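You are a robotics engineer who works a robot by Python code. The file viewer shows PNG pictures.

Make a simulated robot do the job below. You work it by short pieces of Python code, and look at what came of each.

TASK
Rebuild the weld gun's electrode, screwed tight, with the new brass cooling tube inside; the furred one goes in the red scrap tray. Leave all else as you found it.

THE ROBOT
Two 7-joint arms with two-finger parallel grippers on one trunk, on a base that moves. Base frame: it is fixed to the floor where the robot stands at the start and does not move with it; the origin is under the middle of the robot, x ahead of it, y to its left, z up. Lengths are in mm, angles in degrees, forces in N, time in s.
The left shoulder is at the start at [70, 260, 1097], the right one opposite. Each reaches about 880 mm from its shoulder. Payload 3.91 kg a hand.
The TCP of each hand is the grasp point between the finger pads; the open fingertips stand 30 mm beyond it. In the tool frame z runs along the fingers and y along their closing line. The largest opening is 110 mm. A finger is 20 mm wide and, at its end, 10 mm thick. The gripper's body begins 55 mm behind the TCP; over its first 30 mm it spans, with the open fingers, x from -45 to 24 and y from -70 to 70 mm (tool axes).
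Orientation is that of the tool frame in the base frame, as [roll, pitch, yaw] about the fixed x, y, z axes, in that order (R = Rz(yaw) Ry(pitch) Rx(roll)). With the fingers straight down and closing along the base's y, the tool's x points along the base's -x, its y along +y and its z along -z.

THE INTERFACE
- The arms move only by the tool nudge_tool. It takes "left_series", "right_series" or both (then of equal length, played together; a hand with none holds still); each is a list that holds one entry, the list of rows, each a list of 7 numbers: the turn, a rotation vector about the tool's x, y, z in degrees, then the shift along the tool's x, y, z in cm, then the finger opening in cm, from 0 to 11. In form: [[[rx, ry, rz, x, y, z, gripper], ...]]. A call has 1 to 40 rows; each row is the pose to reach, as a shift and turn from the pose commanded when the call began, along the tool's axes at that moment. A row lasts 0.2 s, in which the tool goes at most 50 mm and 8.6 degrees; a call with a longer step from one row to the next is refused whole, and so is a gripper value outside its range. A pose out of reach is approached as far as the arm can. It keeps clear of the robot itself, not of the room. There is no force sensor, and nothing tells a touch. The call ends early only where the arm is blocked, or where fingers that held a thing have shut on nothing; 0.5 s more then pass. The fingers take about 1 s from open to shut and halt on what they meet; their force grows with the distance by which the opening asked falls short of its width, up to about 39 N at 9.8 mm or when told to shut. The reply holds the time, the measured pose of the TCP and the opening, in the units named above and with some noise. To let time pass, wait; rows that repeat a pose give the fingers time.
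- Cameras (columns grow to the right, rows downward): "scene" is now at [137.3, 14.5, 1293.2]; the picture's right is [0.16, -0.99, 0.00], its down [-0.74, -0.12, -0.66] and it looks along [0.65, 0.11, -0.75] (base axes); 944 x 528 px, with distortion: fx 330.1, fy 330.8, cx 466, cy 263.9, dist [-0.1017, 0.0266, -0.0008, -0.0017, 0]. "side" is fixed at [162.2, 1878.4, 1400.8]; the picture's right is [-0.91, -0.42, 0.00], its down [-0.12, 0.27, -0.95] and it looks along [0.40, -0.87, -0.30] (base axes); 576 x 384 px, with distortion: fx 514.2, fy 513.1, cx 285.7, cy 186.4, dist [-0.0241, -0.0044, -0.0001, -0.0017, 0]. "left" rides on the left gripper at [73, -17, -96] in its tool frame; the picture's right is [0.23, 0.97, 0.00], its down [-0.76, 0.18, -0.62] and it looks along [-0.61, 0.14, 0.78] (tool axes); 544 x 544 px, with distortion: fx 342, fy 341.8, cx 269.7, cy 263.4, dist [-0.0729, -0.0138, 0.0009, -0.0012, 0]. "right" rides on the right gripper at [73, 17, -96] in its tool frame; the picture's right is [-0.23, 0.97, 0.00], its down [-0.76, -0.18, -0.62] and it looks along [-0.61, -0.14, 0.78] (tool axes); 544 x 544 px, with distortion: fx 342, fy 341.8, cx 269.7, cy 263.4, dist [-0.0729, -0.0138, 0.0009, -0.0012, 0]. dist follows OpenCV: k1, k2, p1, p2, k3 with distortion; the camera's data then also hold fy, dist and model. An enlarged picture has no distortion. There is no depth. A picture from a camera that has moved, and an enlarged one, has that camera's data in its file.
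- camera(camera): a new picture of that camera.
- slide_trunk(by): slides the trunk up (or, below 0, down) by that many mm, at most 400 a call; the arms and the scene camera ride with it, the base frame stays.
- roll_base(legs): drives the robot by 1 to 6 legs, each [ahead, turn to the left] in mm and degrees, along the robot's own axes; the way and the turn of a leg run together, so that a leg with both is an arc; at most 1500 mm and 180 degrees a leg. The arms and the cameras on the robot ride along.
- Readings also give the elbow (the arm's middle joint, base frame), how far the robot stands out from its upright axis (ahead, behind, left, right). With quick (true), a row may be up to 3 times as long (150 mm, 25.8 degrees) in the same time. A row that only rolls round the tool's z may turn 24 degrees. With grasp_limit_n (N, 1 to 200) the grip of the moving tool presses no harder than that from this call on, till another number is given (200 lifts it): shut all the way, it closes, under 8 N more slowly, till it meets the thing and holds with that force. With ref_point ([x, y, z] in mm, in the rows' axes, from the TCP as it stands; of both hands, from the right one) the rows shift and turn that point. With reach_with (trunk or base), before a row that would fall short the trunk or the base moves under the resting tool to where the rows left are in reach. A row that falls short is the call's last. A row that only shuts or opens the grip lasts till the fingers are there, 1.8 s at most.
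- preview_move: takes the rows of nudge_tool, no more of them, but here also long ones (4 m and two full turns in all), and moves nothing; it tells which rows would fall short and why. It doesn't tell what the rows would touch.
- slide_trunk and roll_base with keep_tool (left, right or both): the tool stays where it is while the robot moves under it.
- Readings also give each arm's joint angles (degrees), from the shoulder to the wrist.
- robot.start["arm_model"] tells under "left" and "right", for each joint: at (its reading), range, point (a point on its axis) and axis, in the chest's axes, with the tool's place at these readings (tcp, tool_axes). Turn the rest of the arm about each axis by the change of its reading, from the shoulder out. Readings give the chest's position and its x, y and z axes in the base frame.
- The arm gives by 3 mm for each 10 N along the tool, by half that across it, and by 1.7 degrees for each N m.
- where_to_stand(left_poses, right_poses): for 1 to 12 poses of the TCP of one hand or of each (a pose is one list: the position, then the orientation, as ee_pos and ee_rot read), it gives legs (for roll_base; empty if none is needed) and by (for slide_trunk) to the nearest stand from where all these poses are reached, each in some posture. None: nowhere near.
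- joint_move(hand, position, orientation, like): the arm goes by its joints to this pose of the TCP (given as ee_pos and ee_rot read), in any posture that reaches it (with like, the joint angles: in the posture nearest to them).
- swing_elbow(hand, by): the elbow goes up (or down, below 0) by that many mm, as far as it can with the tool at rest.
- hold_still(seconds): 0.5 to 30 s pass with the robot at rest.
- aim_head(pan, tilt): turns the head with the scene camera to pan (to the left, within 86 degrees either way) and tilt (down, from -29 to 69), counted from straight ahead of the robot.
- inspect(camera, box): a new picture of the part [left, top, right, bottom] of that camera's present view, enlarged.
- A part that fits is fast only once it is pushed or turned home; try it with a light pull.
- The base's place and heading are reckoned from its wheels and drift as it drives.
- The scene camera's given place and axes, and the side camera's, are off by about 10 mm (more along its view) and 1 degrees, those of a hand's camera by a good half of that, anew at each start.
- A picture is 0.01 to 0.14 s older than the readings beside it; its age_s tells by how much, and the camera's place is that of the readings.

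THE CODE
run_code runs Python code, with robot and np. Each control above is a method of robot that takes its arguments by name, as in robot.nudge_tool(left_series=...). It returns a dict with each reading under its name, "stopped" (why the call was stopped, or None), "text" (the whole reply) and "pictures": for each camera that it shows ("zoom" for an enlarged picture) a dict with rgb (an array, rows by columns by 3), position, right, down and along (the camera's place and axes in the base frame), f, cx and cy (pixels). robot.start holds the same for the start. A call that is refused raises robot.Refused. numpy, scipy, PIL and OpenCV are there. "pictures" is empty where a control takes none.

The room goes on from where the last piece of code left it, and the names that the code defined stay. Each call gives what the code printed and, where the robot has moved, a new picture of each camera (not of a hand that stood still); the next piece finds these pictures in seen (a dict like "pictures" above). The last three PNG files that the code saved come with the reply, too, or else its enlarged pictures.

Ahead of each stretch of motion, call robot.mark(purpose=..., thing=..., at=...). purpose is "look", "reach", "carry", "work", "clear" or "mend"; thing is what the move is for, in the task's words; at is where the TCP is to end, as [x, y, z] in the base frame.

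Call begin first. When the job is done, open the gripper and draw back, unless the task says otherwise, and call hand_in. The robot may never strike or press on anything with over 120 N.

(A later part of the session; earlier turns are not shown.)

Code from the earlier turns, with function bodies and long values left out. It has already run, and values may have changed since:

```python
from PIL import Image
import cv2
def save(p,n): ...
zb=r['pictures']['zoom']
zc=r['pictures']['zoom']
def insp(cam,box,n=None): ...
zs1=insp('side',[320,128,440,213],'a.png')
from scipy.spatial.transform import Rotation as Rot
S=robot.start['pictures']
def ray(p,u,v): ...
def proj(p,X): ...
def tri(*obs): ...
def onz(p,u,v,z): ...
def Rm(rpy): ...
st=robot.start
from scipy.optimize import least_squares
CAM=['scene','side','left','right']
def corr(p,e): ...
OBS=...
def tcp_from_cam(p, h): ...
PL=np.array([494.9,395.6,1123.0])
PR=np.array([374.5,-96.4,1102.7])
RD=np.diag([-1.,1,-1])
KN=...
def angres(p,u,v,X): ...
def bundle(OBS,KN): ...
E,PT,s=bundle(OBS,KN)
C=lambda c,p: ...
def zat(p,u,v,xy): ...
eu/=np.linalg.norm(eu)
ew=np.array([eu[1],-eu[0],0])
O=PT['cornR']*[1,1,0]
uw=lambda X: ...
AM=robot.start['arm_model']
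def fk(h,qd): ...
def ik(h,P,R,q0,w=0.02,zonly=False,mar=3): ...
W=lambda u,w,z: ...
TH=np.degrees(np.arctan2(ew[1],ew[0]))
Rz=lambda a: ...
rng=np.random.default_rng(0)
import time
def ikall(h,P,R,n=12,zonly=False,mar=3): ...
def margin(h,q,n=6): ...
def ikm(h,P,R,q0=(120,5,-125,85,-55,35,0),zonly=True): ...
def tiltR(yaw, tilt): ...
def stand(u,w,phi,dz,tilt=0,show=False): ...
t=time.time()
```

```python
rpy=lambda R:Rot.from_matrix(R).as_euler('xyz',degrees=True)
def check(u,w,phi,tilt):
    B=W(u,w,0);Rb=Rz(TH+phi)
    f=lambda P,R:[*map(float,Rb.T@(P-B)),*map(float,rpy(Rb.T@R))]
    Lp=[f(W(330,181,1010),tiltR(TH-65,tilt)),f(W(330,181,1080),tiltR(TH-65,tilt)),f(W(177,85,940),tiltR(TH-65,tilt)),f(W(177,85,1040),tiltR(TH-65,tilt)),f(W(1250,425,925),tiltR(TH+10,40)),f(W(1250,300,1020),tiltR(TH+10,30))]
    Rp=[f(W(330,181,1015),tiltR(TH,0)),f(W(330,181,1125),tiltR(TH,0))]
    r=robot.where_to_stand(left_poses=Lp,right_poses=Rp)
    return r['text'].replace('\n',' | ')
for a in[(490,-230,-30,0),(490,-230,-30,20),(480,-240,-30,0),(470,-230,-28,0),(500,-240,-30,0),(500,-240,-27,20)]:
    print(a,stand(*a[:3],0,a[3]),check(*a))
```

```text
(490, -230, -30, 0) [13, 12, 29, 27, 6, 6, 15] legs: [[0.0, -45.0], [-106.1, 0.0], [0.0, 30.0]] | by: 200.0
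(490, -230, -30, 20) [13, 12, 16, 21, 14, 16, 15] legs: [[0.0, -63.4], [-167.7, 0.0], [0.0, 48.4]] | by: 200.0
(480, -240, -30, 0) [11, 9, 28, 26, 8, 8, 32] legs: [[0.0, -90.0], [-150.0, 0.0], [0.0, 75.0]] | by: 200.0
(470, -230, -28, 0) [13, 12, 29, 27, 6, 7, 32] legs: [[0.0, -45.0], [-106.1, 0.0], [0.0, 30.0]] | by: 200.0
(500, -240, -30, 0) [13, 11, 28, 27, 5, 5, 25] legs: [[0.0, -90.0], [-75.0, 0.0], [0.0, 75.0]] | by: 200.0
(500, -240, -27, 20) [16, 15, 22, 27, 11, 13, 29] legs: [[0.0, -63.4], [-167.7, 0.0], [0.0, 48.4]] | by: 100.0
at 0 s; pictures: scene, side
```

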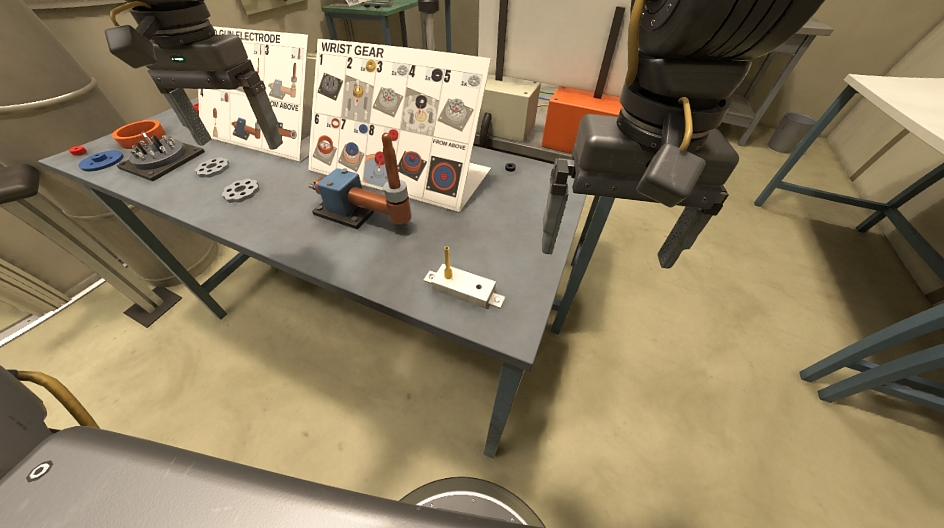

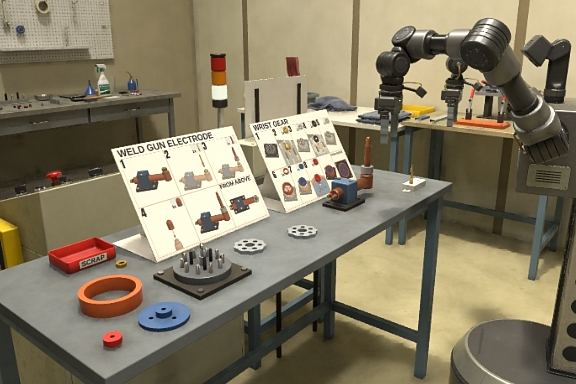

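```python
def poses(u,w,phi,tilt):
    B=W(u,w,0);Rb=Rz(TH+phi)
    f=lambda P,R:(Rb.T@(P-B),Rb.T@R)
    Lp=[f(W(330,181,1010),tiltR(TH-65,tilt)),f(W(330,181,1080),tiltR(TH-65,tilt)),f(W(177,85,940),tiltR(TH-65,tilt)),f(W(177,85,1040),tiltR(TH-65,tilt)),f(W(1250,425,925),tiltR(TH+10,40)),f(W(1250,300,1020),tiltR(TH+10,30))]
    Rp=[f(W(330,181,1015),tiltR(TH,0)),f(W(330,181,1125),tiltR(TH,0))]
    return Lp,Rp
pl=lambda P,R:[*map(float,P),*map(float,rpy(R))]
Lp,Rp=poses(490,-230,-30,0)
for h,L in(('left',Lp),('right',Rp)):
    for P,R in L:
        print(h,P.round(),robot.where_to_stand(**{h+'_poses':[pl(P,R)]})['text'].replace('\n',' | '))
def row(P0,R0,P,R,g): return [*map(float,np.degrees(Rot.from_matrix(R0.T@R).as_rotvec())),*map(float,R0.T@(P-P0)/10),float(g)]
for h,(P,R) in(('right',Rp[0]),('right',Rp[1]),('left',Lp[2])):
    print(robot.preview_move(**{h+'_series':[[row(np.array(st[h+'_ee_pos']),Rm(st[h+'_ee_rot']),P,RD,11)]]})['text'])
```

```text
left [ 436.   67. 1010.] legs: [] | by: 0.0
left [ 436.   67. 1080.] legs: [] | by: 0.0
left [ 429. -114.  940.] legs: [] | by: 200.0
left [ 429. -114. 1040.] legs: [[0.0, -15.0]] | by: 0.0
left [187. 986. 925.] legs: [[0.0, -90.0], [-150.0, 0.0], [0.0, 90.0]] | by: 0.0
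left [  79.  923. 1020.] legs: [[0.0, -90.0], [-75.0, 0.0], [0.0, 90.0]] | by: 0.0
right [ 436.   67. 1015.] legs: [] | by: 0.0
right [ 436.   67. 1125.] legs: [] | by: 0.0
every row is in reach
every row is in reach
left hand would fall short: row 1 (row 1: joint 2, 5 at its end (1 is at the shoulder); short by 398.0 mm and 0.0 degrees; the last pose is in reach with the trunk moved by 200.0 mm; with reach_with the robot looks for a place from which the rows are in reach)
at 0 s; pictures: scene, side
```

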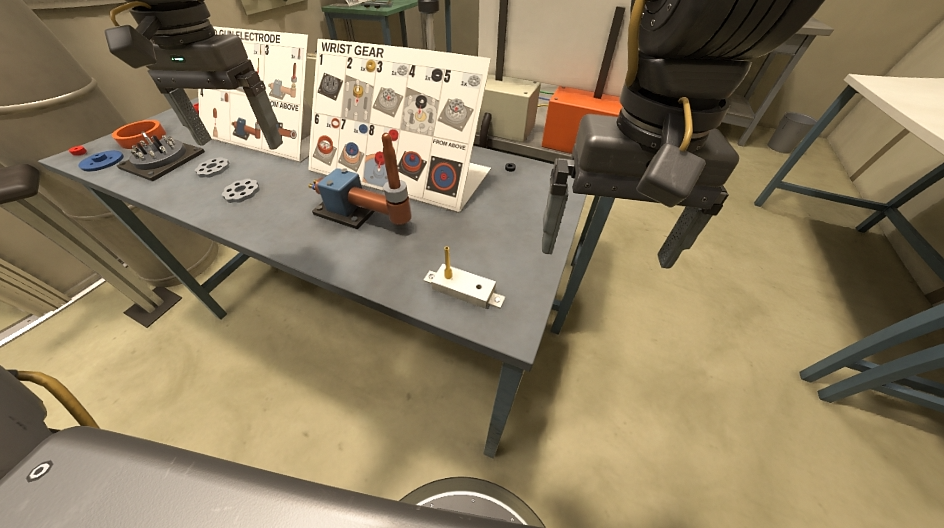

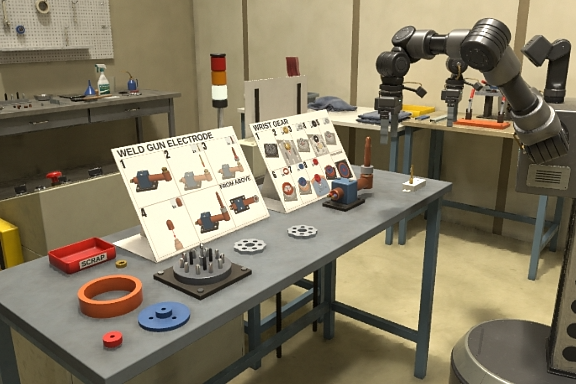

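```python
def hand(camdir,lean=0,leandir=None):
    # camdir: heading of tool +x (camera side); fingers lean toward leandir
    R=Rz(camdir+180)@RD
    if lean:
        a=Rz(leandir)@[0,-1,0]; R=Rot.from_rotvec(np.radians(lean)*a).as_matrix()@R
    return R
M=np.diag([1.,-1,1])
def poses(u,w,phi):
    B=W(u,w,0);Rb=Rz(TH+phi)
    f=lambda P,R:(Rb.T@(P-B),Rb.T@R)
    Rg=hand(TH+phi+90);Rt=hand(TH+25,48,TH+25);Pt=W(1275,465,867)-80*Rt[:,2]
    return [f(W(330,181,1010),Rg),f(W(330,181,1080),Rg),f(W(177,85,940),Rg),f(W(177,85,1000),Rg),f(Pt,Rt),f(Pt-100*Rt[:,2],Rt)],[f(W(330,181,1015),Rg),f(W(330,181,1125),Rg)]
for a in[(490,-230,-30),(500,-215,-32)]:
    Lp,Rp=poses(*a);print(a)
    for i,(P,R) in enumerate(Lp):
        best=None
        for j7 in(-120,0,120):
            for q0 in([120,5,-125,85,-55,35,j7],[120,60,-125,55,-55,35,j7]):
                q,e=ikm('left',P-[0,0,1097],R,q0,zonly=False)
                if e<1.5 and(best is None or margin('left',q)>margin('left',best)):best=q
        if i in(2,3): t=robot.where_to_stand(right_poses=[pl(M@P,M@R@M)])['text']
        else: t=robot.where_to_stand(left_poses=[pl(P,R)])['text']
        print(P.round(),None if best is None else best.round(),t.replace('\n',' | '))
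    P,R=Lp[2]
    print(robot.preview_move(right_series=[[row(np.array(st['right_ee_pos']),Rm(st['right_ee_rot']),M@P,Rz(-20)@RD,11)]])['text'])
    print(robot.preview_move(right_series=[[row(np.array(st['right_ee_pos']),Rm(st['right_ee_rot']),p,Rz(-20)@RD,11) for p,_ in Rp]])['text'])
```

```text
(490, -230, -30)
[ 436.   67. 1010.] [ 135.    8. -116.  113.  -55.   34.  105.] legs: [] | by: 0.0
[ 436.   67. 1080.] [ 143.    9. -116.  107.  -57.   45.  100.] legs: [] | by: 0.0
[ 429. -114.  940.] [ 122.  -17. -109.   88.  -62.   31.  108.] legs: [] | by: 0.0
[ 429. -114. 1000.] [ 130.  -17. -109.   86.  -60.   40.  107.] legs: [] | by: 0.0
[175. 979. 921.] [105. 115. -89.  61. -51. -10. -98.] legs: [[0.0, -90.0], [-75.0, 0.0], [0.0, 90.0]] | by: 0.0
[133. 918. 987.] [ 82. 127. -76.  83. -51.  -6. -80.] legs: [] | by: 0.0
every row is in reach
every row is in reach
(500, -215, -32)
[ 426.   66. 1010.] [ 135.    9. -115.  115.  -55.   34.  107.] legs: [] | by: 0.0
[ 426.   66. 1080.] [ 143.    9. -114.  109.  -57.   45.  102.] legs: [] | by: 0.0
[ 426. -115.  940.] [ 122.  -17. -108.   88.  -62.   31.  108.] legs: [] | by: 0.0
[ 426. -115. 1000.] [ 130.  -17. -109.   86.  -60.   40.  108.] legs: [] | by: 0.0
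[134. 968. 921.] [ 111.  120.  -85.   65.  -56.  -15. -102.] legs: [[0.0, -90.0], [-75.0, 0.0], [0.0, 90.0]] | by: 0.0
[ 93. 905. 987.] [ 88. 132. -75.  86. -56.  -8. -82.] legs: [] | by: 0.0
every row is in reach
every row is in reach
at 0 s; pictures: scene, side
```

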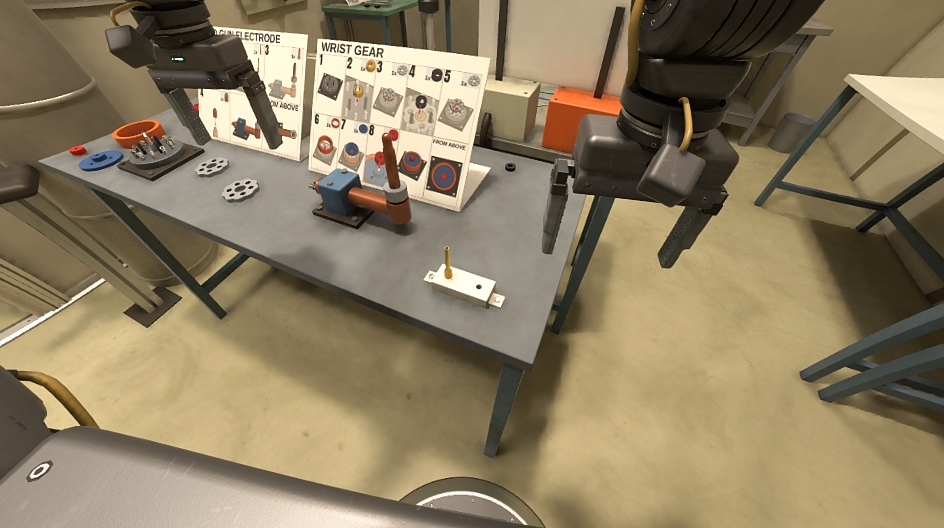

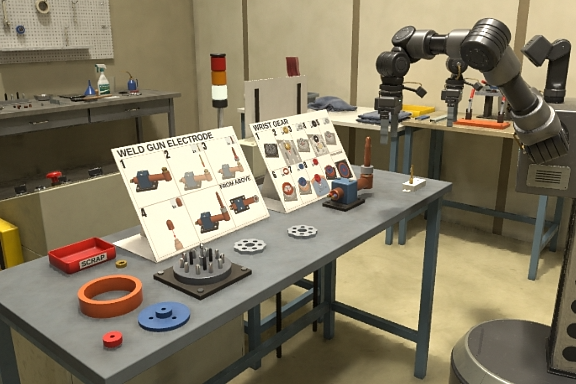

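```python
Lp,Rp=poses(490,-225,-31)
P0,R0=np.array(st['left_ee_pos']),Rm(st['left_ee_rot'])
P,R=Lp[4]
R2=R@Rz(180)
print(robot.preview_move(left_series=[[row(P0,R0,Lp[5][0],R2,11),row(P0,R0,P,R2,11),row(P0,R0,P+[0,30,0],R2,11)]])['text'])
# mirrored, in the right arm's (normal) posture
P0,R0=np.array(st['right_ee_pos']),Rm(st['right_ee_rot'])
seq=[(np.array([430,250,1090.]),hand(160)),(np.array([250,600,1090.]),hand(100,10,80)),Lp[5],Lp[4],Lp[5],(np.array([250,600,1090.]),hand(100,10,80)),(np.array([430,250,1090.]),hand(120)),(Lp[2][0],hand(120))]
print(robot.preview_move(right_series=[[row(P0,R0,M@p,M@r@M,11) for p,r in seq]])['text'])
robot.mark(purpose='look',thing='way along the table to the weld gun',at=[float(x) for x in st['left_ee_pos']])
r=robot.aim_head(pan=72,tilt=35); print(r['text'])
```

```text
every row is in reach
right hand would fall short: row 1, 2, 3, 4, 5, 6, 7, 8 (row 1: joint 3, 7 at its end (1 is at the shoulder); short by 105.0 mm and 13.0 degrees; another posture of the arm reaches the last pose; with reach_with the robot looks for a place from which the rows are in reach)
t: 1.7
left_ee_pos: [494.2, 395.6, 1123.3]
left_ee_rot: [-179.9, 0.0, -179.9]
left_width: 110.2
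left_joint angles: [-28.7, 146.7, 36.5, 91.5, -80.0, 46.9, 128.3]
left_elbow: [247.9, 450.8, 1370.0]
right_ee_pos: [373.4, -96.1, 1102.8]
right_ee_rot: [-180.0, 0.0, 180.0]
right_width: 110.3
right_joint angles: [132.1, 17.4, -85.9, 118.2, -83.6, 43.1, -165.1]
right_elbow: [342.0, -343.9, 1345.8]
trunk travel left (down, up): [-607.0, 333.0]
robot x, y, heading: [1.0, -3.8, 0.2]
stands out: [548.0, 284.0, 536.0, 404.0]
chest position: [1.1, 0.5, 1096.8]
chest axes: [[1.0, 0.0, -0.0002], [0.0, 1.0, -0.0001], [0.0002, 0.0001, 1.0]]
head pan, tilt: [72.0, 34.9]
at 2 s; pictures: scene, side
```

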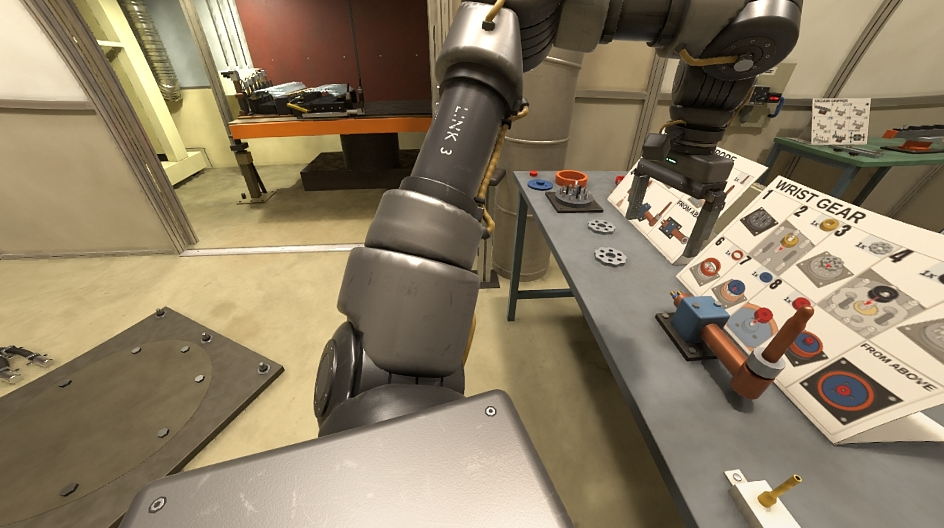

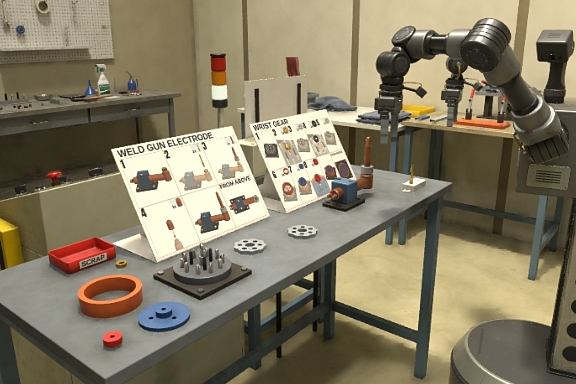

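```python
sc2=seen['scene'];q=C('scene',sc2)
print([onz(q,*uv,10).round() for uv in[(284,369),(163,308),(180,470)]], W(490,-225,0))
print('check',proj(q,[PT['cap'],PT['tubetop'],PT['g2'],PT['red']]))
# left posture change: look at the joint-space path
def jpath(h,qa,qb,n=11):
    return np.array([fk(h,qa+(qb-qa)*s)[0]+[0,0,1097] for s in np.linspace(0,1,n)])
qa=np.array(st['left_joint angles'])
for P in([380,400,1130],[330,500,1130]):
    qb,e=ikm('left',np.array(P)-[0,0,1097],hand(120),[120,50,-125,100,-55,35,100],zonly=False)
    print(qb.round(),e);print(jpath('left',qa,qb).round().T)
```

```text
[array([-464., 1312.,   10.]), array([-1281.,  2030.,    10.]), array([-814.,  909.,   10.])] [254.49 475.97   0.  ]
check [[808.61 307.1 ]
 [796.27 477.88]
 [610.05 254.31]
 [533.63 170.88]]
[ 167.   45. -142.  116.  -83.   47.   79.] 0.07299741447422109
[[ 494.  424.  354.  320.  326.  357.  388.  407.  412.  405.  380.]
 [ 395.  507.  574.  589.  561.  503.  438.  384.  357.  364.  400.]
 [1124. 1156. 1131. 1073. 1015.  983.  982. 1001. 1032. 1074. 1130.]]
[ 170.   51. -147.  119.  -84.   41.   77.] 79.51115250100055
[[ 494.  422.  349.  309.  311.  340.  372.  394.  402.  396.  370.]
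 [ 395.  509.  579.  599.  574.  521.  460.  411.  389.  400.  439.]
 [1124. 1157. 1133. 1073. 1011.  973.  965.  979. 1007. 1047. 1099.]]
at 2 s; pictures: none, as the robot has not moved
```

```python
def dev(path):
    a,b=path[0],path[-1];d=b-a;s=np.clip((path-a)@d/(d@d),0,1)
    return round(np.linalg.norm(path-a-s[:,None]*d,axis=1).max()),round(min(a[2],b[2])-path[:,2].min())
for P in([400,330,1080],[400,330,1030],[380,380,1030],[420,300,1050],[350,400,1010]):
    qb,e=ikm('left',np.array(P)-[0,0,1097],hand(100),[120,50,-125,100,-55,35,100],zonly=False)
    pa=jpath('left',qa,qb,21)
    print(P,qb.round(),round(e,1),dev(pa),pa[:,2].min().round(), uw(W(490,-225,0)+Rz(TH-31)@P).round())
```

```text
[400, 330, 1080] [ 155.   42. -131.  123.  -73.   42.   80.] 0.0 (244, 107) 973.0 [ 567.  288. 1080.]
[400, 330, 1030] [ 149.   45. -130.  128.  -71.   34.   84.] 0.0 (244, 81) 949.0 [ 567.  288. 1030.]
[380, 380, 1030] [ 154.   52. -135.  129.  -76.   34.   76.] 0.0 (218, 82) 948.0 [ 620.  296. 1030.]
[420, 300, 1050] [ 148.   39. -129.  123.  -69.   37.   86.] 0.0 (247, 92) 958.0 [ 531.  290. 1050.]
[350, 400, 1010] [ 157.   58. -137.  135.  -79.   31.   76.] 0.0 (204, 67) 943.0 [ 653.  281. 1010.]
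at 2 s; pictures: none, as the robot has not moved
```

```python
def drive(p,legs):
    x,y,h=p
    for d,a in legs:
        h0,h1=np.radians(h),np.radians(h+a)
        if abs(a)<1e-6:x+=d*np.cos(h0);y+=d*np.sin(h0)
        else:
            r=d/np.radians(a);x+=r*(np.sin(h1)-np.sin(h0));y-=r*(np.cos(h1)-np.cos(h0))
        h+=a
    return np.array([x,y,h])
GOAL=np.r_[W(488,-228,0)[:2],TH-31]
sol=least_squares(lambda v:drive([1,0,0],[[0,72],[v[0],0],[v[1],GOAL[2]-72]])[:2]-GOAL[:2],[400,200]);print(sol.x)
ST={}
def upd(r):
    ST.update({k:v for k,v in r.items() if k not in('pictures',)});return r
def show(*hs):
    print('t',ST['t'],'stopped',ST['stopped'],'chest',ST.get('chest position'))
    for h in hs: print(h,ST[h+'_ee_pos'],ST[h+'_ee_rot'],'w',ST[h+'_width'],ST[h+'_joint angles'],'elbow',ST[h+'_elbow'])
fl=lambda v:[float(x) for x in v]
robot.mark(purpose='reach',thing="weld gun's electrode",at=fl(np.r_[GOAL[:2],0]+Rz(GOAL[2])@[373,-96,1103]))
upd(robot.roll_base(legs=[[0,72]]));show('left','right');print(ST['robot x, y, heading'])
def base():
    A=np.array(ST['chest axes']).T;return np.array(ST['chest position']),Rz(np.degrees(np.arctan2(A[1,0],A[0,0])))
B,Rb=base()
P=np.array([410,330,1085.]);qb,e=ikm('left',P-[0,0,1097],hand(100),[150,45,-130,120,-70,40,80],zonly=False)
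try:
    upd(robot.joint_move(hand='left',position=fl(B*[1,1,0]+Rb@P),orientation=fl(rpy(Rb@hand(100))),like=fl(qb)));show('left')
except robot.Refused as ex: print('refused',ex)
```

```text
[473.82 127.77]
t 5.4 stopped None chest [1.3, 0.5, 1096.8]
left [-223.6, 591.9, 1123.7] [-179.9, 0.1, -107.8] w 110.2 [-28.7, 146.6, 36.4, 91.5, -80.0, 46.9, 128.3] elbow [-356.1, 373.5, 1371.0]
right [209.0, 326.8, 1103.3] [-180.0, 0.0, -107.8] w 110.3 [132.1, 17.4, -86.0, 118.2, -83.7, 43.1, -165.2] elbow [435.8, 220.3, 1347.6]
[1.3, -1.9, 72.2]
t 11.8 stopped None chest [-0.3, 1.2, 1097.7]
left [-186.0, 492.2, 1085.5] [-180.0, 0.0, 172.2] w 110.2 [153.3, 41.7, -129.3, 120.2, -75.8, 41.8, 77.8] elbow [-401.3, 361.1, 1355.4]
at 12 s; pictures: scene, right, left, side
```

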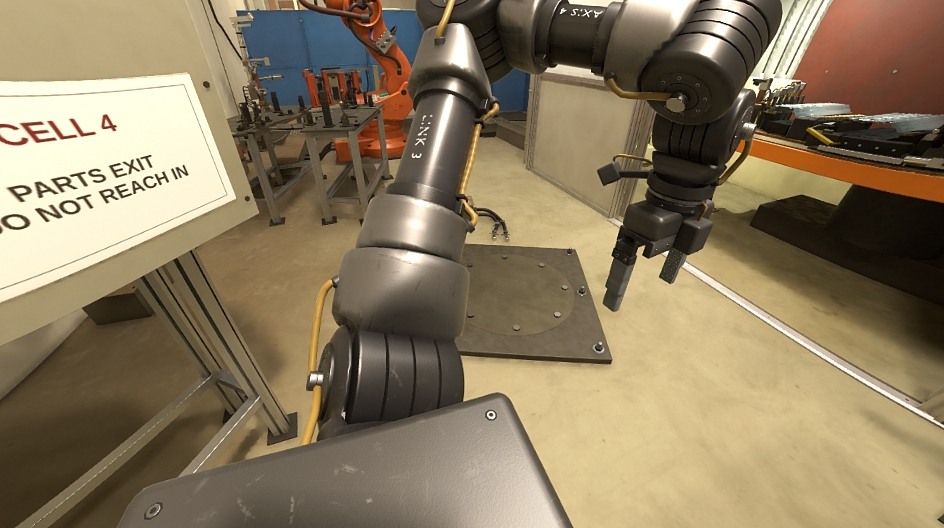

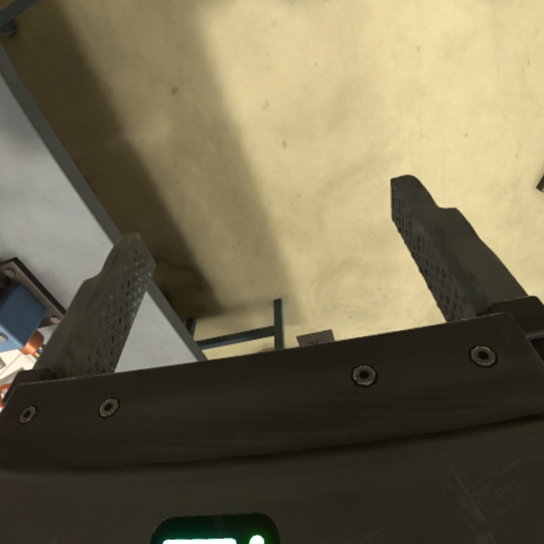

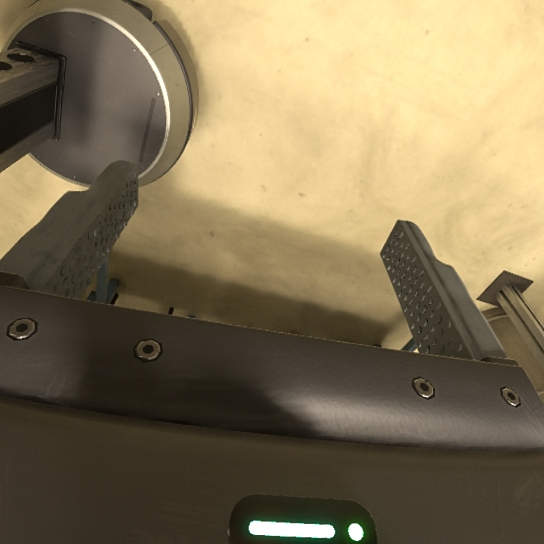

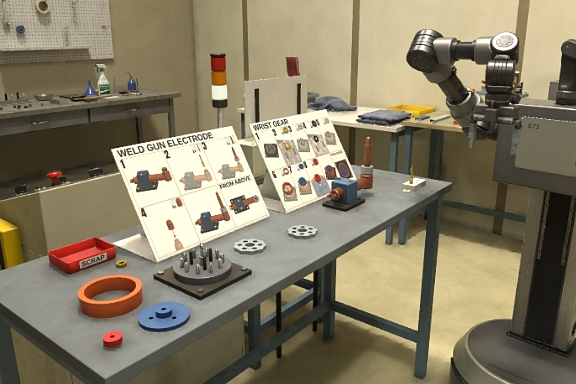

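```python
p0=np.array([0.5,0,72.2])
sol=least_squares(lambda v:drive(p0,[[v[0],0],[v[1],GOAL[2]-p0[2]]])[:2]-GOAL[:2],[400,200]).x;print(sol)
for s in np.linspace(0,1,11):
    p=drive(p0,[[sol[0],0],[sol[1]*s,(GOAL[2]-p0[2])*s]]);Bq=np.r_[p[:2],0];Rq=Rz(p[2])
    print(round(s,1),uw(Bq)[:2].round(),'Lfinger',uw(Bq+Rq@[480,342,1055]).round(),'Rfingers',uw(Bq+Rq@[383,-30,1073]).round(),uw(Bq+Rq@[383,-165,1073]).round())
```

```text
[472.47 130.98]
0.0 [ 437. -324.] Lfinger [ 934. -640. 1055.] Rfingers [ 818. -274. 1073.] [ 811. -139. 1073.]
0.1 [ 450. -322.] Lfinger [1001. -530. 1055.] Rfingers [ 812. -195. 1073.] [ 778.  -65. 1073.]
0.2 [ 462. -318.] Lfinger [1044. -408. 1055.] Rfingers [ 791. -119. 1073.] [ 730.    2. 1073.]
0.3 [ 473. -311.] Lfinger [1062. -280. 1055.] Rfingers [ 754.  -49. 1073.] [ 670.   57. 1073.]
0.4 [ 482. -301.] Lfinger [1052. -151. 1055.] Rfingers [ 704.   12. 1073.] [ 601.   98. 1073.]
0.5 [ 490. -291.] Lfinger [1017.  -27. 1055.] Rfingers [ 643.   62. 1073.] [ 524.  125. 1073.]
0.6 [ 495. -278.] Lfinger [ 957.   87. 1055.] Rfingers [ 572.   98. 1073.] [ 443.  135. 1073.]
0.7 [ 497. -266.] Lfinger [ 875.  187. 1055.] Rfingers [ 496.  119. 1073.] [ 362.  129. 1073.]
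0.8 [ 497. -253.] Lfinger [ 774.  268. 1055.] Rfingers [ 417.  123. 1073.] [ 284.  106. 1073.]
0.9 [ 494. -240.] Lfinger [ 659.  326. 1055.] Rfingers [ 339.  112. 1073.] [ 212.   68. 1073.]
1.0 [ 488. -228.] Lfinger [ 534.  360. 1055.] Rfingers [ 265.   85. 1073.] [ 149.   15. 1073.]
at 12 s; pictures: none, as the robot has not moved
```

```python
robot.mark(purpose='reach',thing="weld gun's electrode",at=fl(np.r_[GOAL[:2],0]+Rz(GOAL[2])@[373,-96,1173]))
upd(robot.slide_trunk(by=70))
upd(robot.aim_head(pan=5,tilt=49))
r=upd(robot.roll_base(legs=[[float(sol[0]),0],[float(sol[1]),float(GOAL[2]-p0[2])]]));print(r['text'],GOAL)
```

```text
t: 22.9
left_ee_pos: [769.6, 417.3, 1154.6]
left_ee_rot: [-179.8, -0.1, 55.0]
left_width: 110.2
left_joint angles: [153.3, 41.6, -129.3, 120.1, -76.0, 41.9, 77.6]
left_elbow: [752.1, 665.5, 1427.1]
right_ee_pos: [442.9, 143.2, 1171.8]
right_ee_rot: [180.0, 0.0, 134.8]
right_width: 110.3
right_joint angles: [132.1, 17.5, -86.0, 118.2, -83.7, 43.1, -165.3]
right_elbow: [243.6, -9.3, 1413.9]
trunk travel left (down, up): [-677.0, 263.0]
robot x, y, heading: [248.5, 473.2, -45.1]
stands out: [482.0, 284.0, 574.0, 405.0]
chest position: [246.6, 477.1, 1165.4]
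chest axes: [[0.7058, -0.7084, 0.0002], [0.7084, 0.7058, -0.0003], [0.0, 0.0004, 1.0]]
head pan, tilt: [5.0, 48.9]
cut short: leg 2 [251.08 474.8  -45.75]
at 23 s; pictures: scene, right, left, side
```

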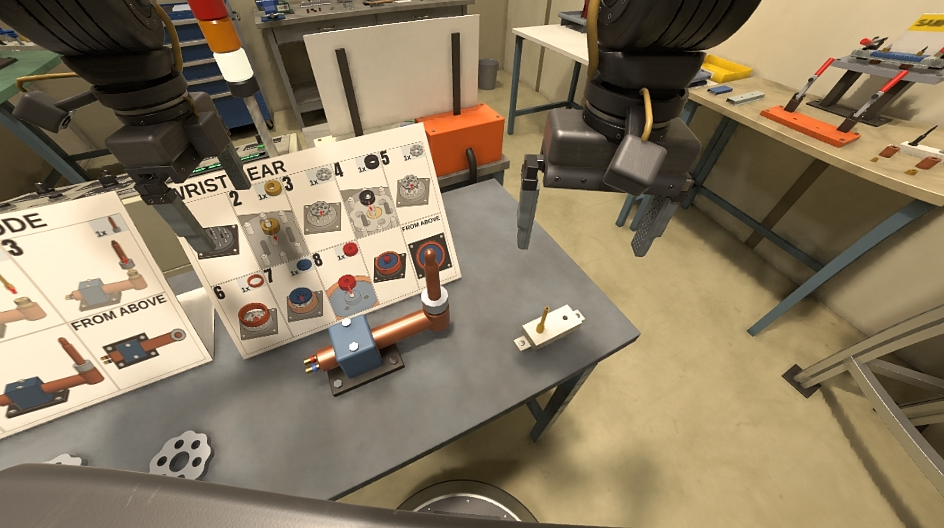

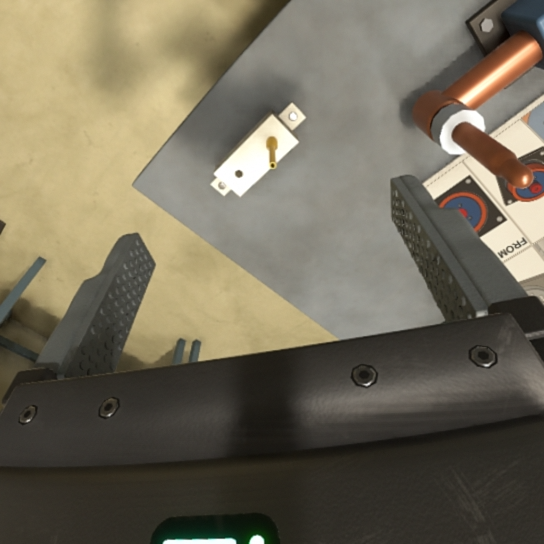

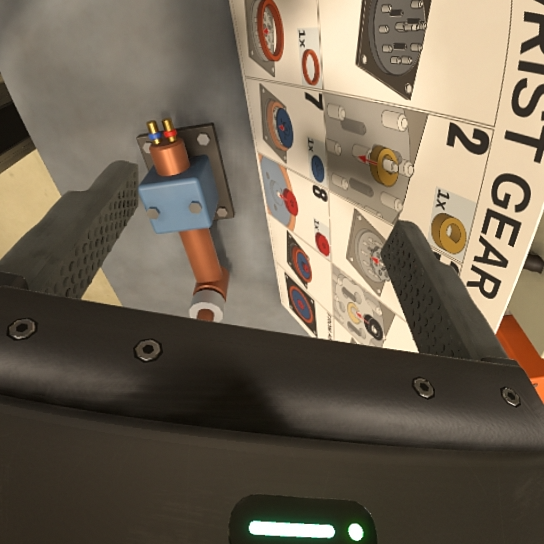

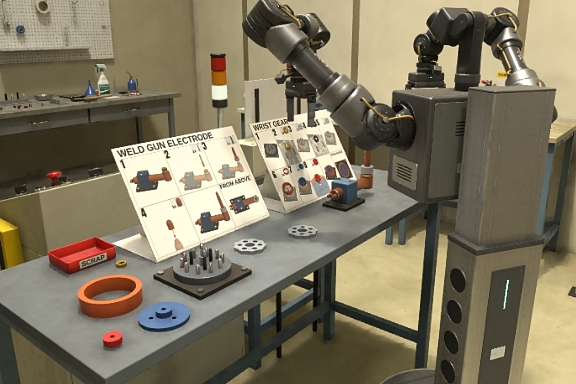

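```python
print(r['stopped'],{k:v for k,v in r.items() if 'cut' in k})
y1=insp('scene',[290,240,470,400],'a.png'); y2=insp('scene',[490,290,640,370],'b.png')
y3=insp('right',[200,92,315,207]); y4=insp('right',[364,10,544,195]); y5=insp('left',[100,110,315,325])
Image.fromarray(np.hstack([y3['rgb'],y4['rgb'],y5['rgb']])).save('c.png')
```

```text
None {'cut short': 'leg 2'}
at 23 s; pictures: a.png, b.png, c.png
```

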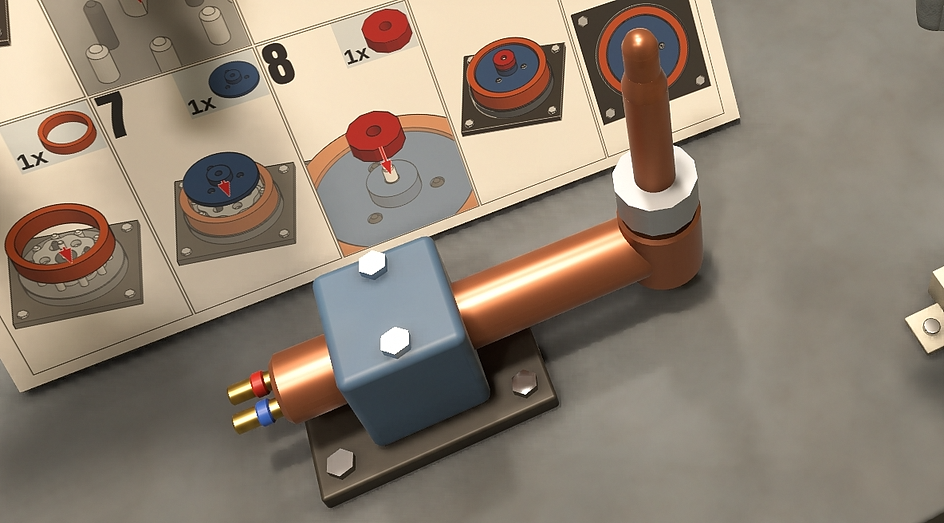

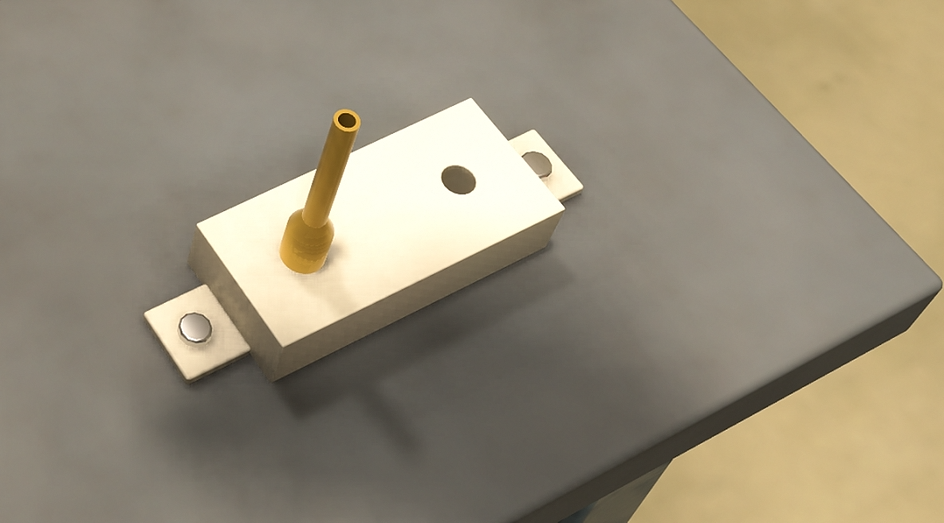

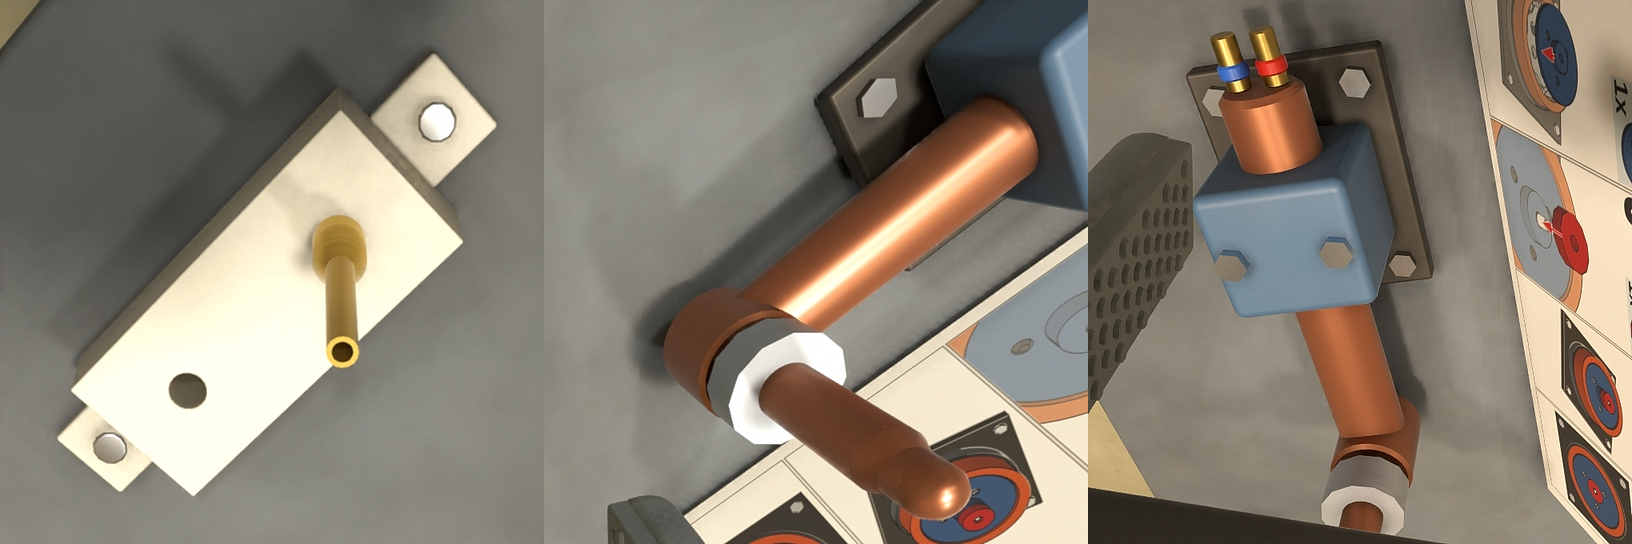

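```python
OLD=set(id(o[1]) for v in OBS.values() for o in v)|set(id(k[1]) for k in KN)
def add(n,*o): OBS.setdefault(n,[]).extend(o)
add('boltA',('scene',y1,395,340),('left',y5,143,266));add('boltB',('scene',y1,372,262),('left',y5,248,254))
add('bb1',('scene',y1,340,461));add('bb2',('scene',y1,525,381),('right',y4,336,98))
add('tubetop',('scene',y2,346.5,120.5),('right',y3,342.5,351.5));add('hole',('scene',y2,458.5,180),('right',y3,187.5,391))
add('sbolt',('scene',y2,195,327),('right',y3,437,122));add('sbolt2',('right',y3,109,448))
add('sc1',('scene',y2,283,346),('right',y3,339,110));add('sc2',('scene',y2,565,209),('right',y3,71,389));add('sc3',('scene',y2,196,224),('right',y3,463,241))
add('sc4',('scene',y2,471,98),('right',y3,193,497),('scene',zc,651,298))
add('nut',('scene',y1,655,178),('right',y4,243.5,388),('left',y5,275,512))
add('capc',('scene',y1,639,47),('right',y4,397,490),('scene',zb,546,85),('side',zs1,234,50))
OBS.pop('cap');OBS.pop('cornR');OBS.pop('cornL');OBS.pop('B1br')
PIV=np.array([550,200,900.])
def xform(p,D):
    q=dict(p);R=Rot.from_rotvec(np.radians(D[3:])).as_matrix()
    q['position']=R@(np.array(p['position'])-PIV)+PIV+D[:3]
    for k in('right','down','along'):q[k]=R@np.array(p[k])
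    return q
def xp(P,D): return Rot.from_rotvec(np.radians(D[3:])).as_matrix()@(P-PIV)+PIV+D[:3]
def bundle2():
    names=list(OBS); X0=np.array([tri(*[(corr(o[1],E[o[0]]),o[2],o[3]) for o in OBS[n]])[0] for n in names])
    pics={id(o[1]):(o[0],o[1]) for v in OBS.values() for o in v};kp={id(o[1]):(o[0],o[1]) for o in KN}
    def f(x):
        Ee={c:x[6*i:6*i+6] for i,c in enumerate(CAM)};D=x[24:30]; X=x[30:].reshape(-1,3); r=list(D/[15,15,.7,.06,.06,2])
        Q={k:(xform(corr(p,Ee[c]),D) if k in OLD else corr(p,Ee[c])) for k,(c,p) in pics.items()}
        QK={k:corr(p,Ee[c]) for k,(c,p) in kp.items()}
        for c in CAM:
            s=1 if c in('scene','side') else .6
            r+=list(Ee[c]/(np.array([7,7,14,.8,.8,.8])*s))
        for n,P in zip(names,X):
            for c,p,u,v in OBS[n]:
                e,L=angres(Q[id(p)],u,v,P); r+=list(e/np.hypot(.35,1.2*L/p['f']))
        for c,p,u,v,P in KN:
            e,L=angres(QK[id(p)],u,v,P); r+=list(e/np.hypot(.5,1.5*L/p['f']))
        return np.array(r)
    s=least_squares(f,np.r_[np.concatenate([E[c] for c in CAM]),np.zeros(6),X0.ravel()],loss='soft_l1')
    return {c:s.x[6*i:6*i+6] for i,c in enumerate(CAM)},s.x[24:30],dict(zip(names,s.x[30:].reshape(-1,3))),s
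PT0=dict(PT)
E,D,PT,s=bundle2();print(s.cost,E,D)
cam=lambda c,p: xform(corr(p,E[c]),D) if (id(p) in OLD or c=='side') else corr(p,E[c])
for n in ['nut','capc','tubetop','hole','boltA','boltB','bb2','sc1','sc2']: print(n,PT[n],tri(*[(cam(c,p),u,v) for c,p,u,v in OBS[n]])[1])
B,Rb=base()
for n,P in dict(gun=PT['nut'],tube=PT['tubetop'],tray=xp(PT0['tray'],D)).items(): print(n,P,Rb.T@(P-B))
```

```text
20.362627201680084 {'scene': array([  3.62,  -5.94, -22.68,   0.3 ,   0.17,   0.08]), 'side': array([ 3.39, -2.12, -5.74,  0.31,  0.43,  0.04]), 'left': array([ 0.17,  1.68, -0.92,  0.02, -0.29, -0.09]), 'right': array([ 2.62, -3.88, -3.36, -0.06,  0.19,  0.47])} [ 0.87  7.97 -0.3   0.01 -0.02  0.65]
nut [606.24 226.73 956.83] [0.3, 0.3, 0.1]
capc [ 606.44  226.55 1053.42] [0.1, 0.3, 0.2, 0.2]
tubetop [476.78 101.83 948.33] [0.1, 0.1, 0.1, 0.1, 0.2]
hole [463.15  47.86 879.96] [0.0, 0.1, 0.2, 0.1, 0.2]
boltA [617.89 368.3  943.82] [0.5, 0.6, 0.4, 0.1, 0.4]
boltB [662.02 357.18 944.27] [0.2, 0.8, 0.4, 0.6, 0.1]
bb2 [597.7  325.08 873.31] [0.8, 0.7, 0.7, 0.6, 0.6]
sc1 [460.53 128.24 880.26] [0.2, 0.1, 0.2, 0.3, 0.1]
sc2 [436.69  31.95 879.64] [0.3, 0.6, 0.7, 0.2, 0.6]
gun [606.24 226.73 956.83] [ 431.2    78.06 -208.57]
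tube [476.78 101.83 948.33] [ 428.31 -101.8  -217.07]
tray [1072.44 1055.25  894.04] [ 173.31  993.09 -271.36]
at 23 s; pictures: none, as the robot has not moved
```

```python
G=np.array([606.3,226.6,0]);T=np.array([476.8,101.8,0]);Z=lambda z:np.array([0,0,float(z)])
pose=lambda h:(np.array(ST[h+'_ee_pos']),Rm(ST[h+'_ee_rot']))
def camdir(R): return np.degrees(np.arctan2(R[1,0],R[0,0]))
CMD={h:pose(h) for h in('left','right')}
def rows(h,path):
    P0,R0=CMD[h];out=[];prev=np.zeros(3)
    for P,R,g in path:
        r=row(P0,R0,P,R,g);v=np.array(r[:3]);n=np.linalg.norm(v)
        if n>1e-6:
            v=min((v*(1+360*k/n) for k in(-1,0,1)),key=lambda x:np.linalg.norm(x-prev))
        prev=v;out.append(fl(v)+r[3:])
    return [out]
def prev(**pp): return robot.preview_move(**{h+'_series':rows(h,p) for h,p in pp.items()})['text']
def go(left=None,right=None,**kw):
    pp={h:p for h,p in(('left',left),('right',right)) if p is not None}
    r=upd(robot.nudge_tool(**{h+'_series':rows(h,p) for h,p in pp.items()},**kw))
    for h,p in pp.items(): CMD[h]=(np.array(p[-1][0]),p[-1][1])
    show(*pp)
    ex={k:v for k,v in r.items() if k not in robot.start}
    if ex: print('EXTRA',ex)
    for h in pp: print(' err',pose(h)[0]-CMD[h][0],np.degrees(Rot.from_matrix(pose(h)[1]@CMD[h][1].T).as_rotvec()))
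    return r
P0,R0=CMD['right'];c0=camdir(R0)
q,e=ik('right',Rb.T@(G+Z(1015)-B),Rb.T@hand(c0-60),np.array(ST['right_joint angles']));print(c0,q.round(),e)
dc=60+(152-q[6]);print('roll',dc)
n=40;sm=lambda s:s*s*(3-2*s)
path=[(P0+(G-P0)*[1,1,0]*sm(s)+Z(1103-P0[2])*sm(s),hand(c0-dc*s),11-6*s) for s in np.arange(1,n+1)/n]
print(prev(right=path))
```

```text
134.8 [ 113.  -11.  -96.   91.  -79.   22. -107.] 0.006960602100760721
roll 319.240094709644
every row is in reach
at 23 s; pictures: scene, side
```

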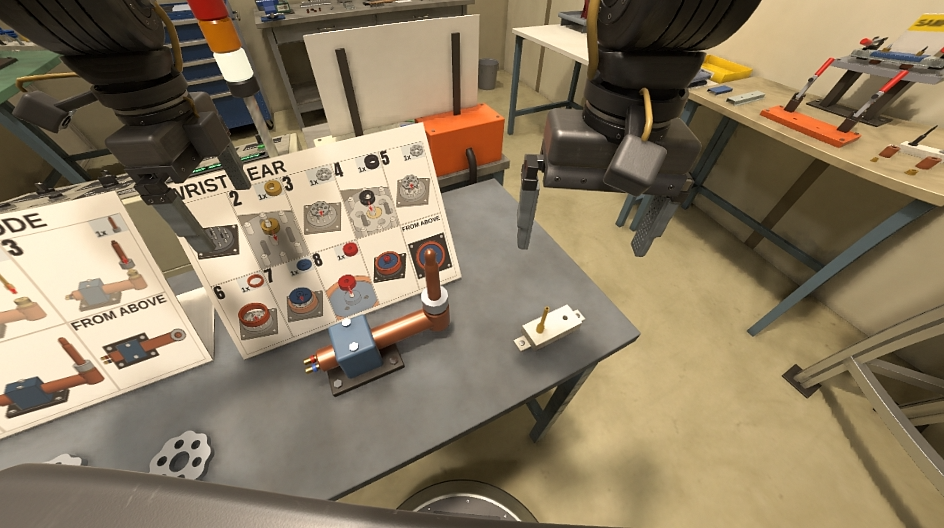

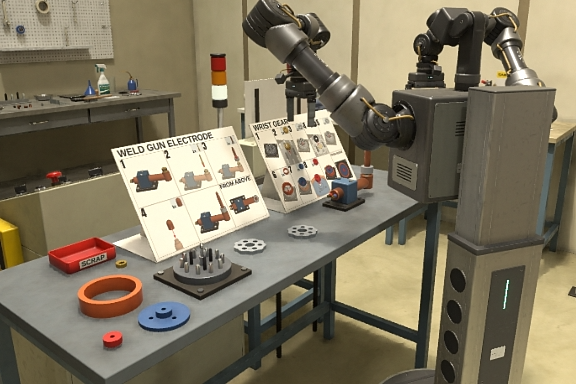

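```python
robot.mark(purpose='reach',thing="weld gun's electrode",at=fl(G+Z(1016)))
r=go(right=path)
def overlay(c,p,pts=(),circs=(),col=(0,255,0),im=None):
    q=cam(c,p);im=np.ascontiguousarray(p['rgb'].copy()) if im is None else im
    for P in pts:
        u,v=proj(q,P);cv2.drawMarker(im,(int(round(u)),int(round(v))),col,cv2.MARKER_CROSS,9,1)
    for P,rad in circs:
        a=np.linspace(0,2*np.pi,48);uv=proj(q,P+rad*np.c_[np.cos(a),np.sin(a),0*a])
        for u,v in uv: cv2.circle(im,(int(round(u*8)),int(round(v*8))),6,col,-1,cv2.LINE_AA,3)
    return im
def look(c,P,size):
    p=robot.camera(camera=c)['pictures'][c];u,v=proj(cam(c,p),P);H,Wd=p['rgb'].shape[:2]
    sw=size*Wd/H;u=np.clip(u,sw/2,Wd-sw/2);v=np.clip(v,size/2,H-size/2)
    return insp(c,[int(u-sw/2),int(v-size/2),int(u+sw/2),int(v+size/2)])
sv=lambda im,n:Image.fromarray(im).save(n)
p=look('right',G+Z(1010),220);sv(overlay('right',p,[G+Z(1062)],[(G+Z(957),21.5),(G+Z(957),10.5),(G+Z(1037),8)]),'a.png')
ref_scene=look('scene',G+Z(985),88);sv(ref_scene['rgb'],'b.png')
ref_side=look('side',G+Z(960),64);sv(ref_side['rgb'],'c.png')
```

```text
t 31.3 stopped None chest [246.6, 476.9, 1165.7]
right [605.1, 225.9, 1103.2] [-179.9, -0.2, 175.6] w 50.0 [128.7, -10.4, -100.9, 88.4, -72.3, 38.6, 150.4] elbow [388.0, 106.5, 1391.0]
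EXTRA {"right joints allow a turn about the tool's z of": [20.0, -180.0]}
 err [-1.2 -0.7  0.2] [-0.08  0.21  0.04]
at 31 s; pictures: scene, right, side, a.png, b.png, c.png
```

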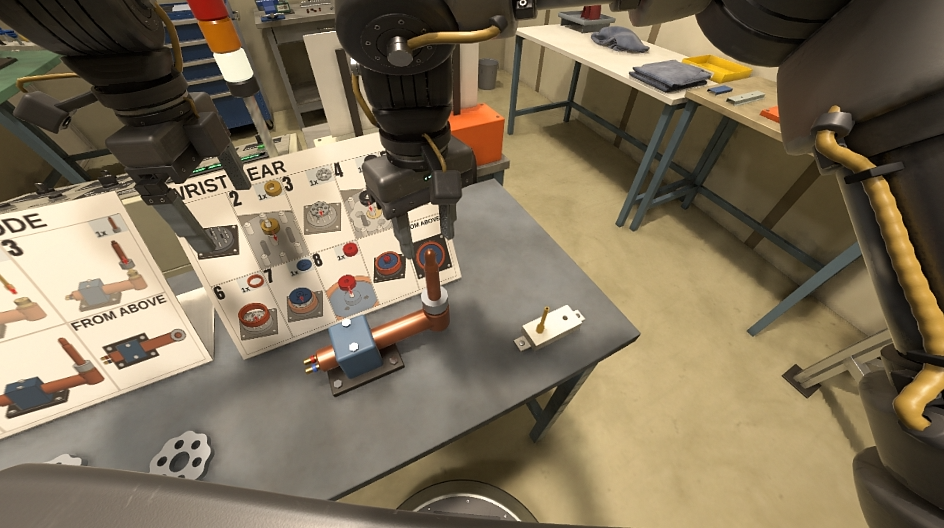

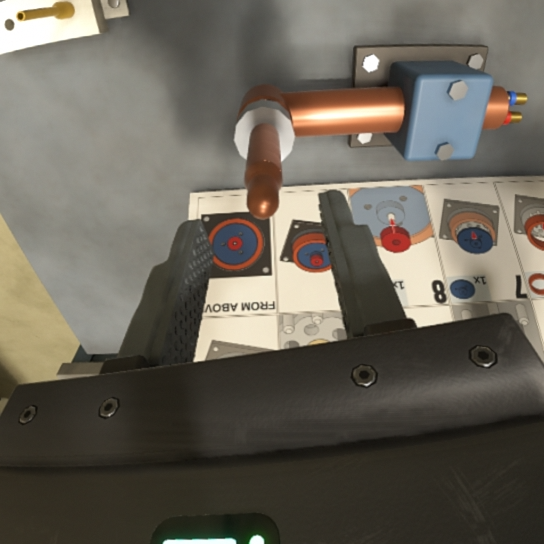

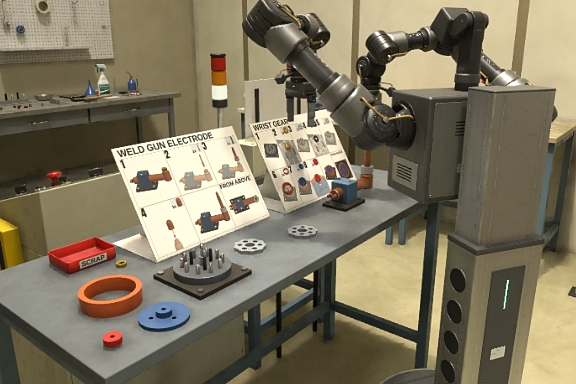

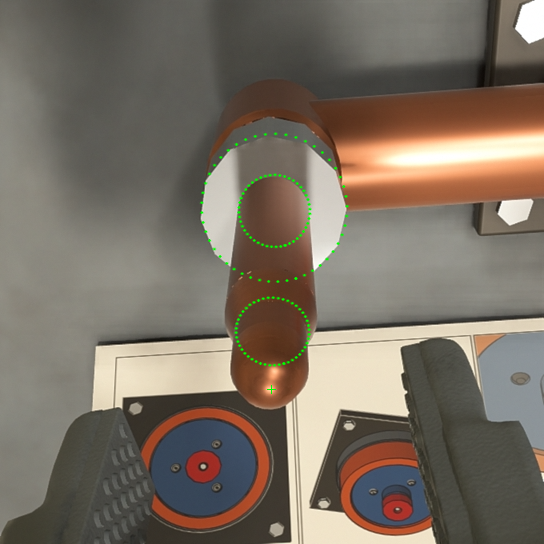

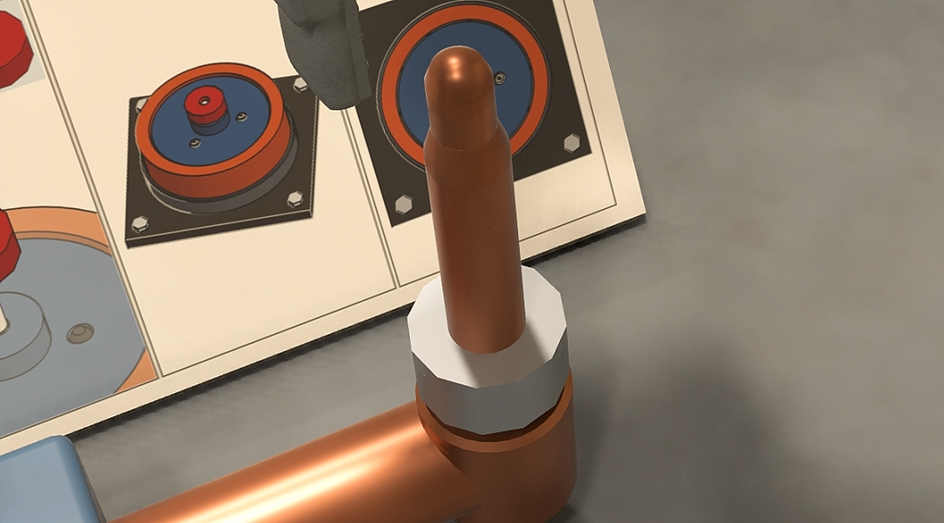

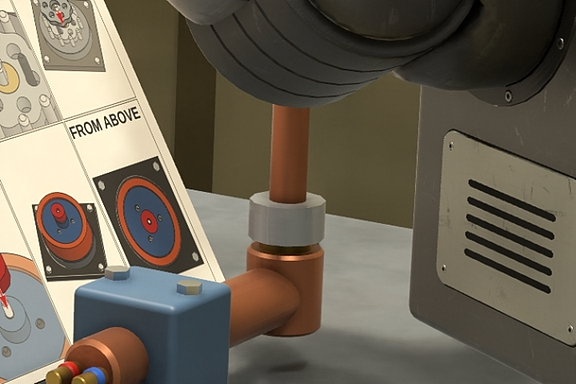

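```python
def axes(p):
    A=np.array([p['right'],p['down'],p['along']]).T;U,_,Vt=np.linalg.svd(A);return U@Vt
MOUNT={'right':(RD.T@(S['right']['position']-PR),RD.T@axes(S['right'])),'left':(RD.T@(S['left']['position']-PL),RD.T@axes(S['left']))}
def tcp(h): return tcp_from_cam(robot.camera(camera=h)['pictures'][h],h)
for h in('right','left'):
    P,R=tcp(h);Pm,Rr=pose(h);pc=robot.camera(camera=h)['pictures'][h]
    print(h,P,rpy(R),Pm,Rr.T@(pc['position']-Pm),MOUNT[h][0])
print(tcp_from_cam(y4,'right')[0],[442.9,143.2,1171.8])
P,R=tcp('right');q=cam('right',p)
print('nut',onz(q,274,208,956.8),'cap',onz(q,269,370,1053.4))
print(proj(q,[P+R@[x,y,30] for y in(-25,25) for x in(10,-10)]))
```

```text
right [ 606.52  226.46 1103.45] [-179.96   -0.12  175.62] [ 605.1  225.9 1103.2] [ 71.36  16.93 -96.88] [ 72.6  16.4 -96.7]
left [ 770.69  419.46 1154.8 ] [-179.76   -0.11   55.06] [ 769.7  417.1 1154.5] [ 74.77 -17.05 -95.61] [ 72.3 -16.5 -95.3]
[ 442.6   143.22 1171.64] [442.9, 143.2, 1171.8]
nut [605.45 226.92 956.8 ] cap [ 606.57  225.95 1053.4 ]
[[122.53 403.3 ]
 [158.63 489.47]
 [397.33 344.12]
 [412.99 438.96]]
at 31 s; pictures: none, as the robot has not moved
```

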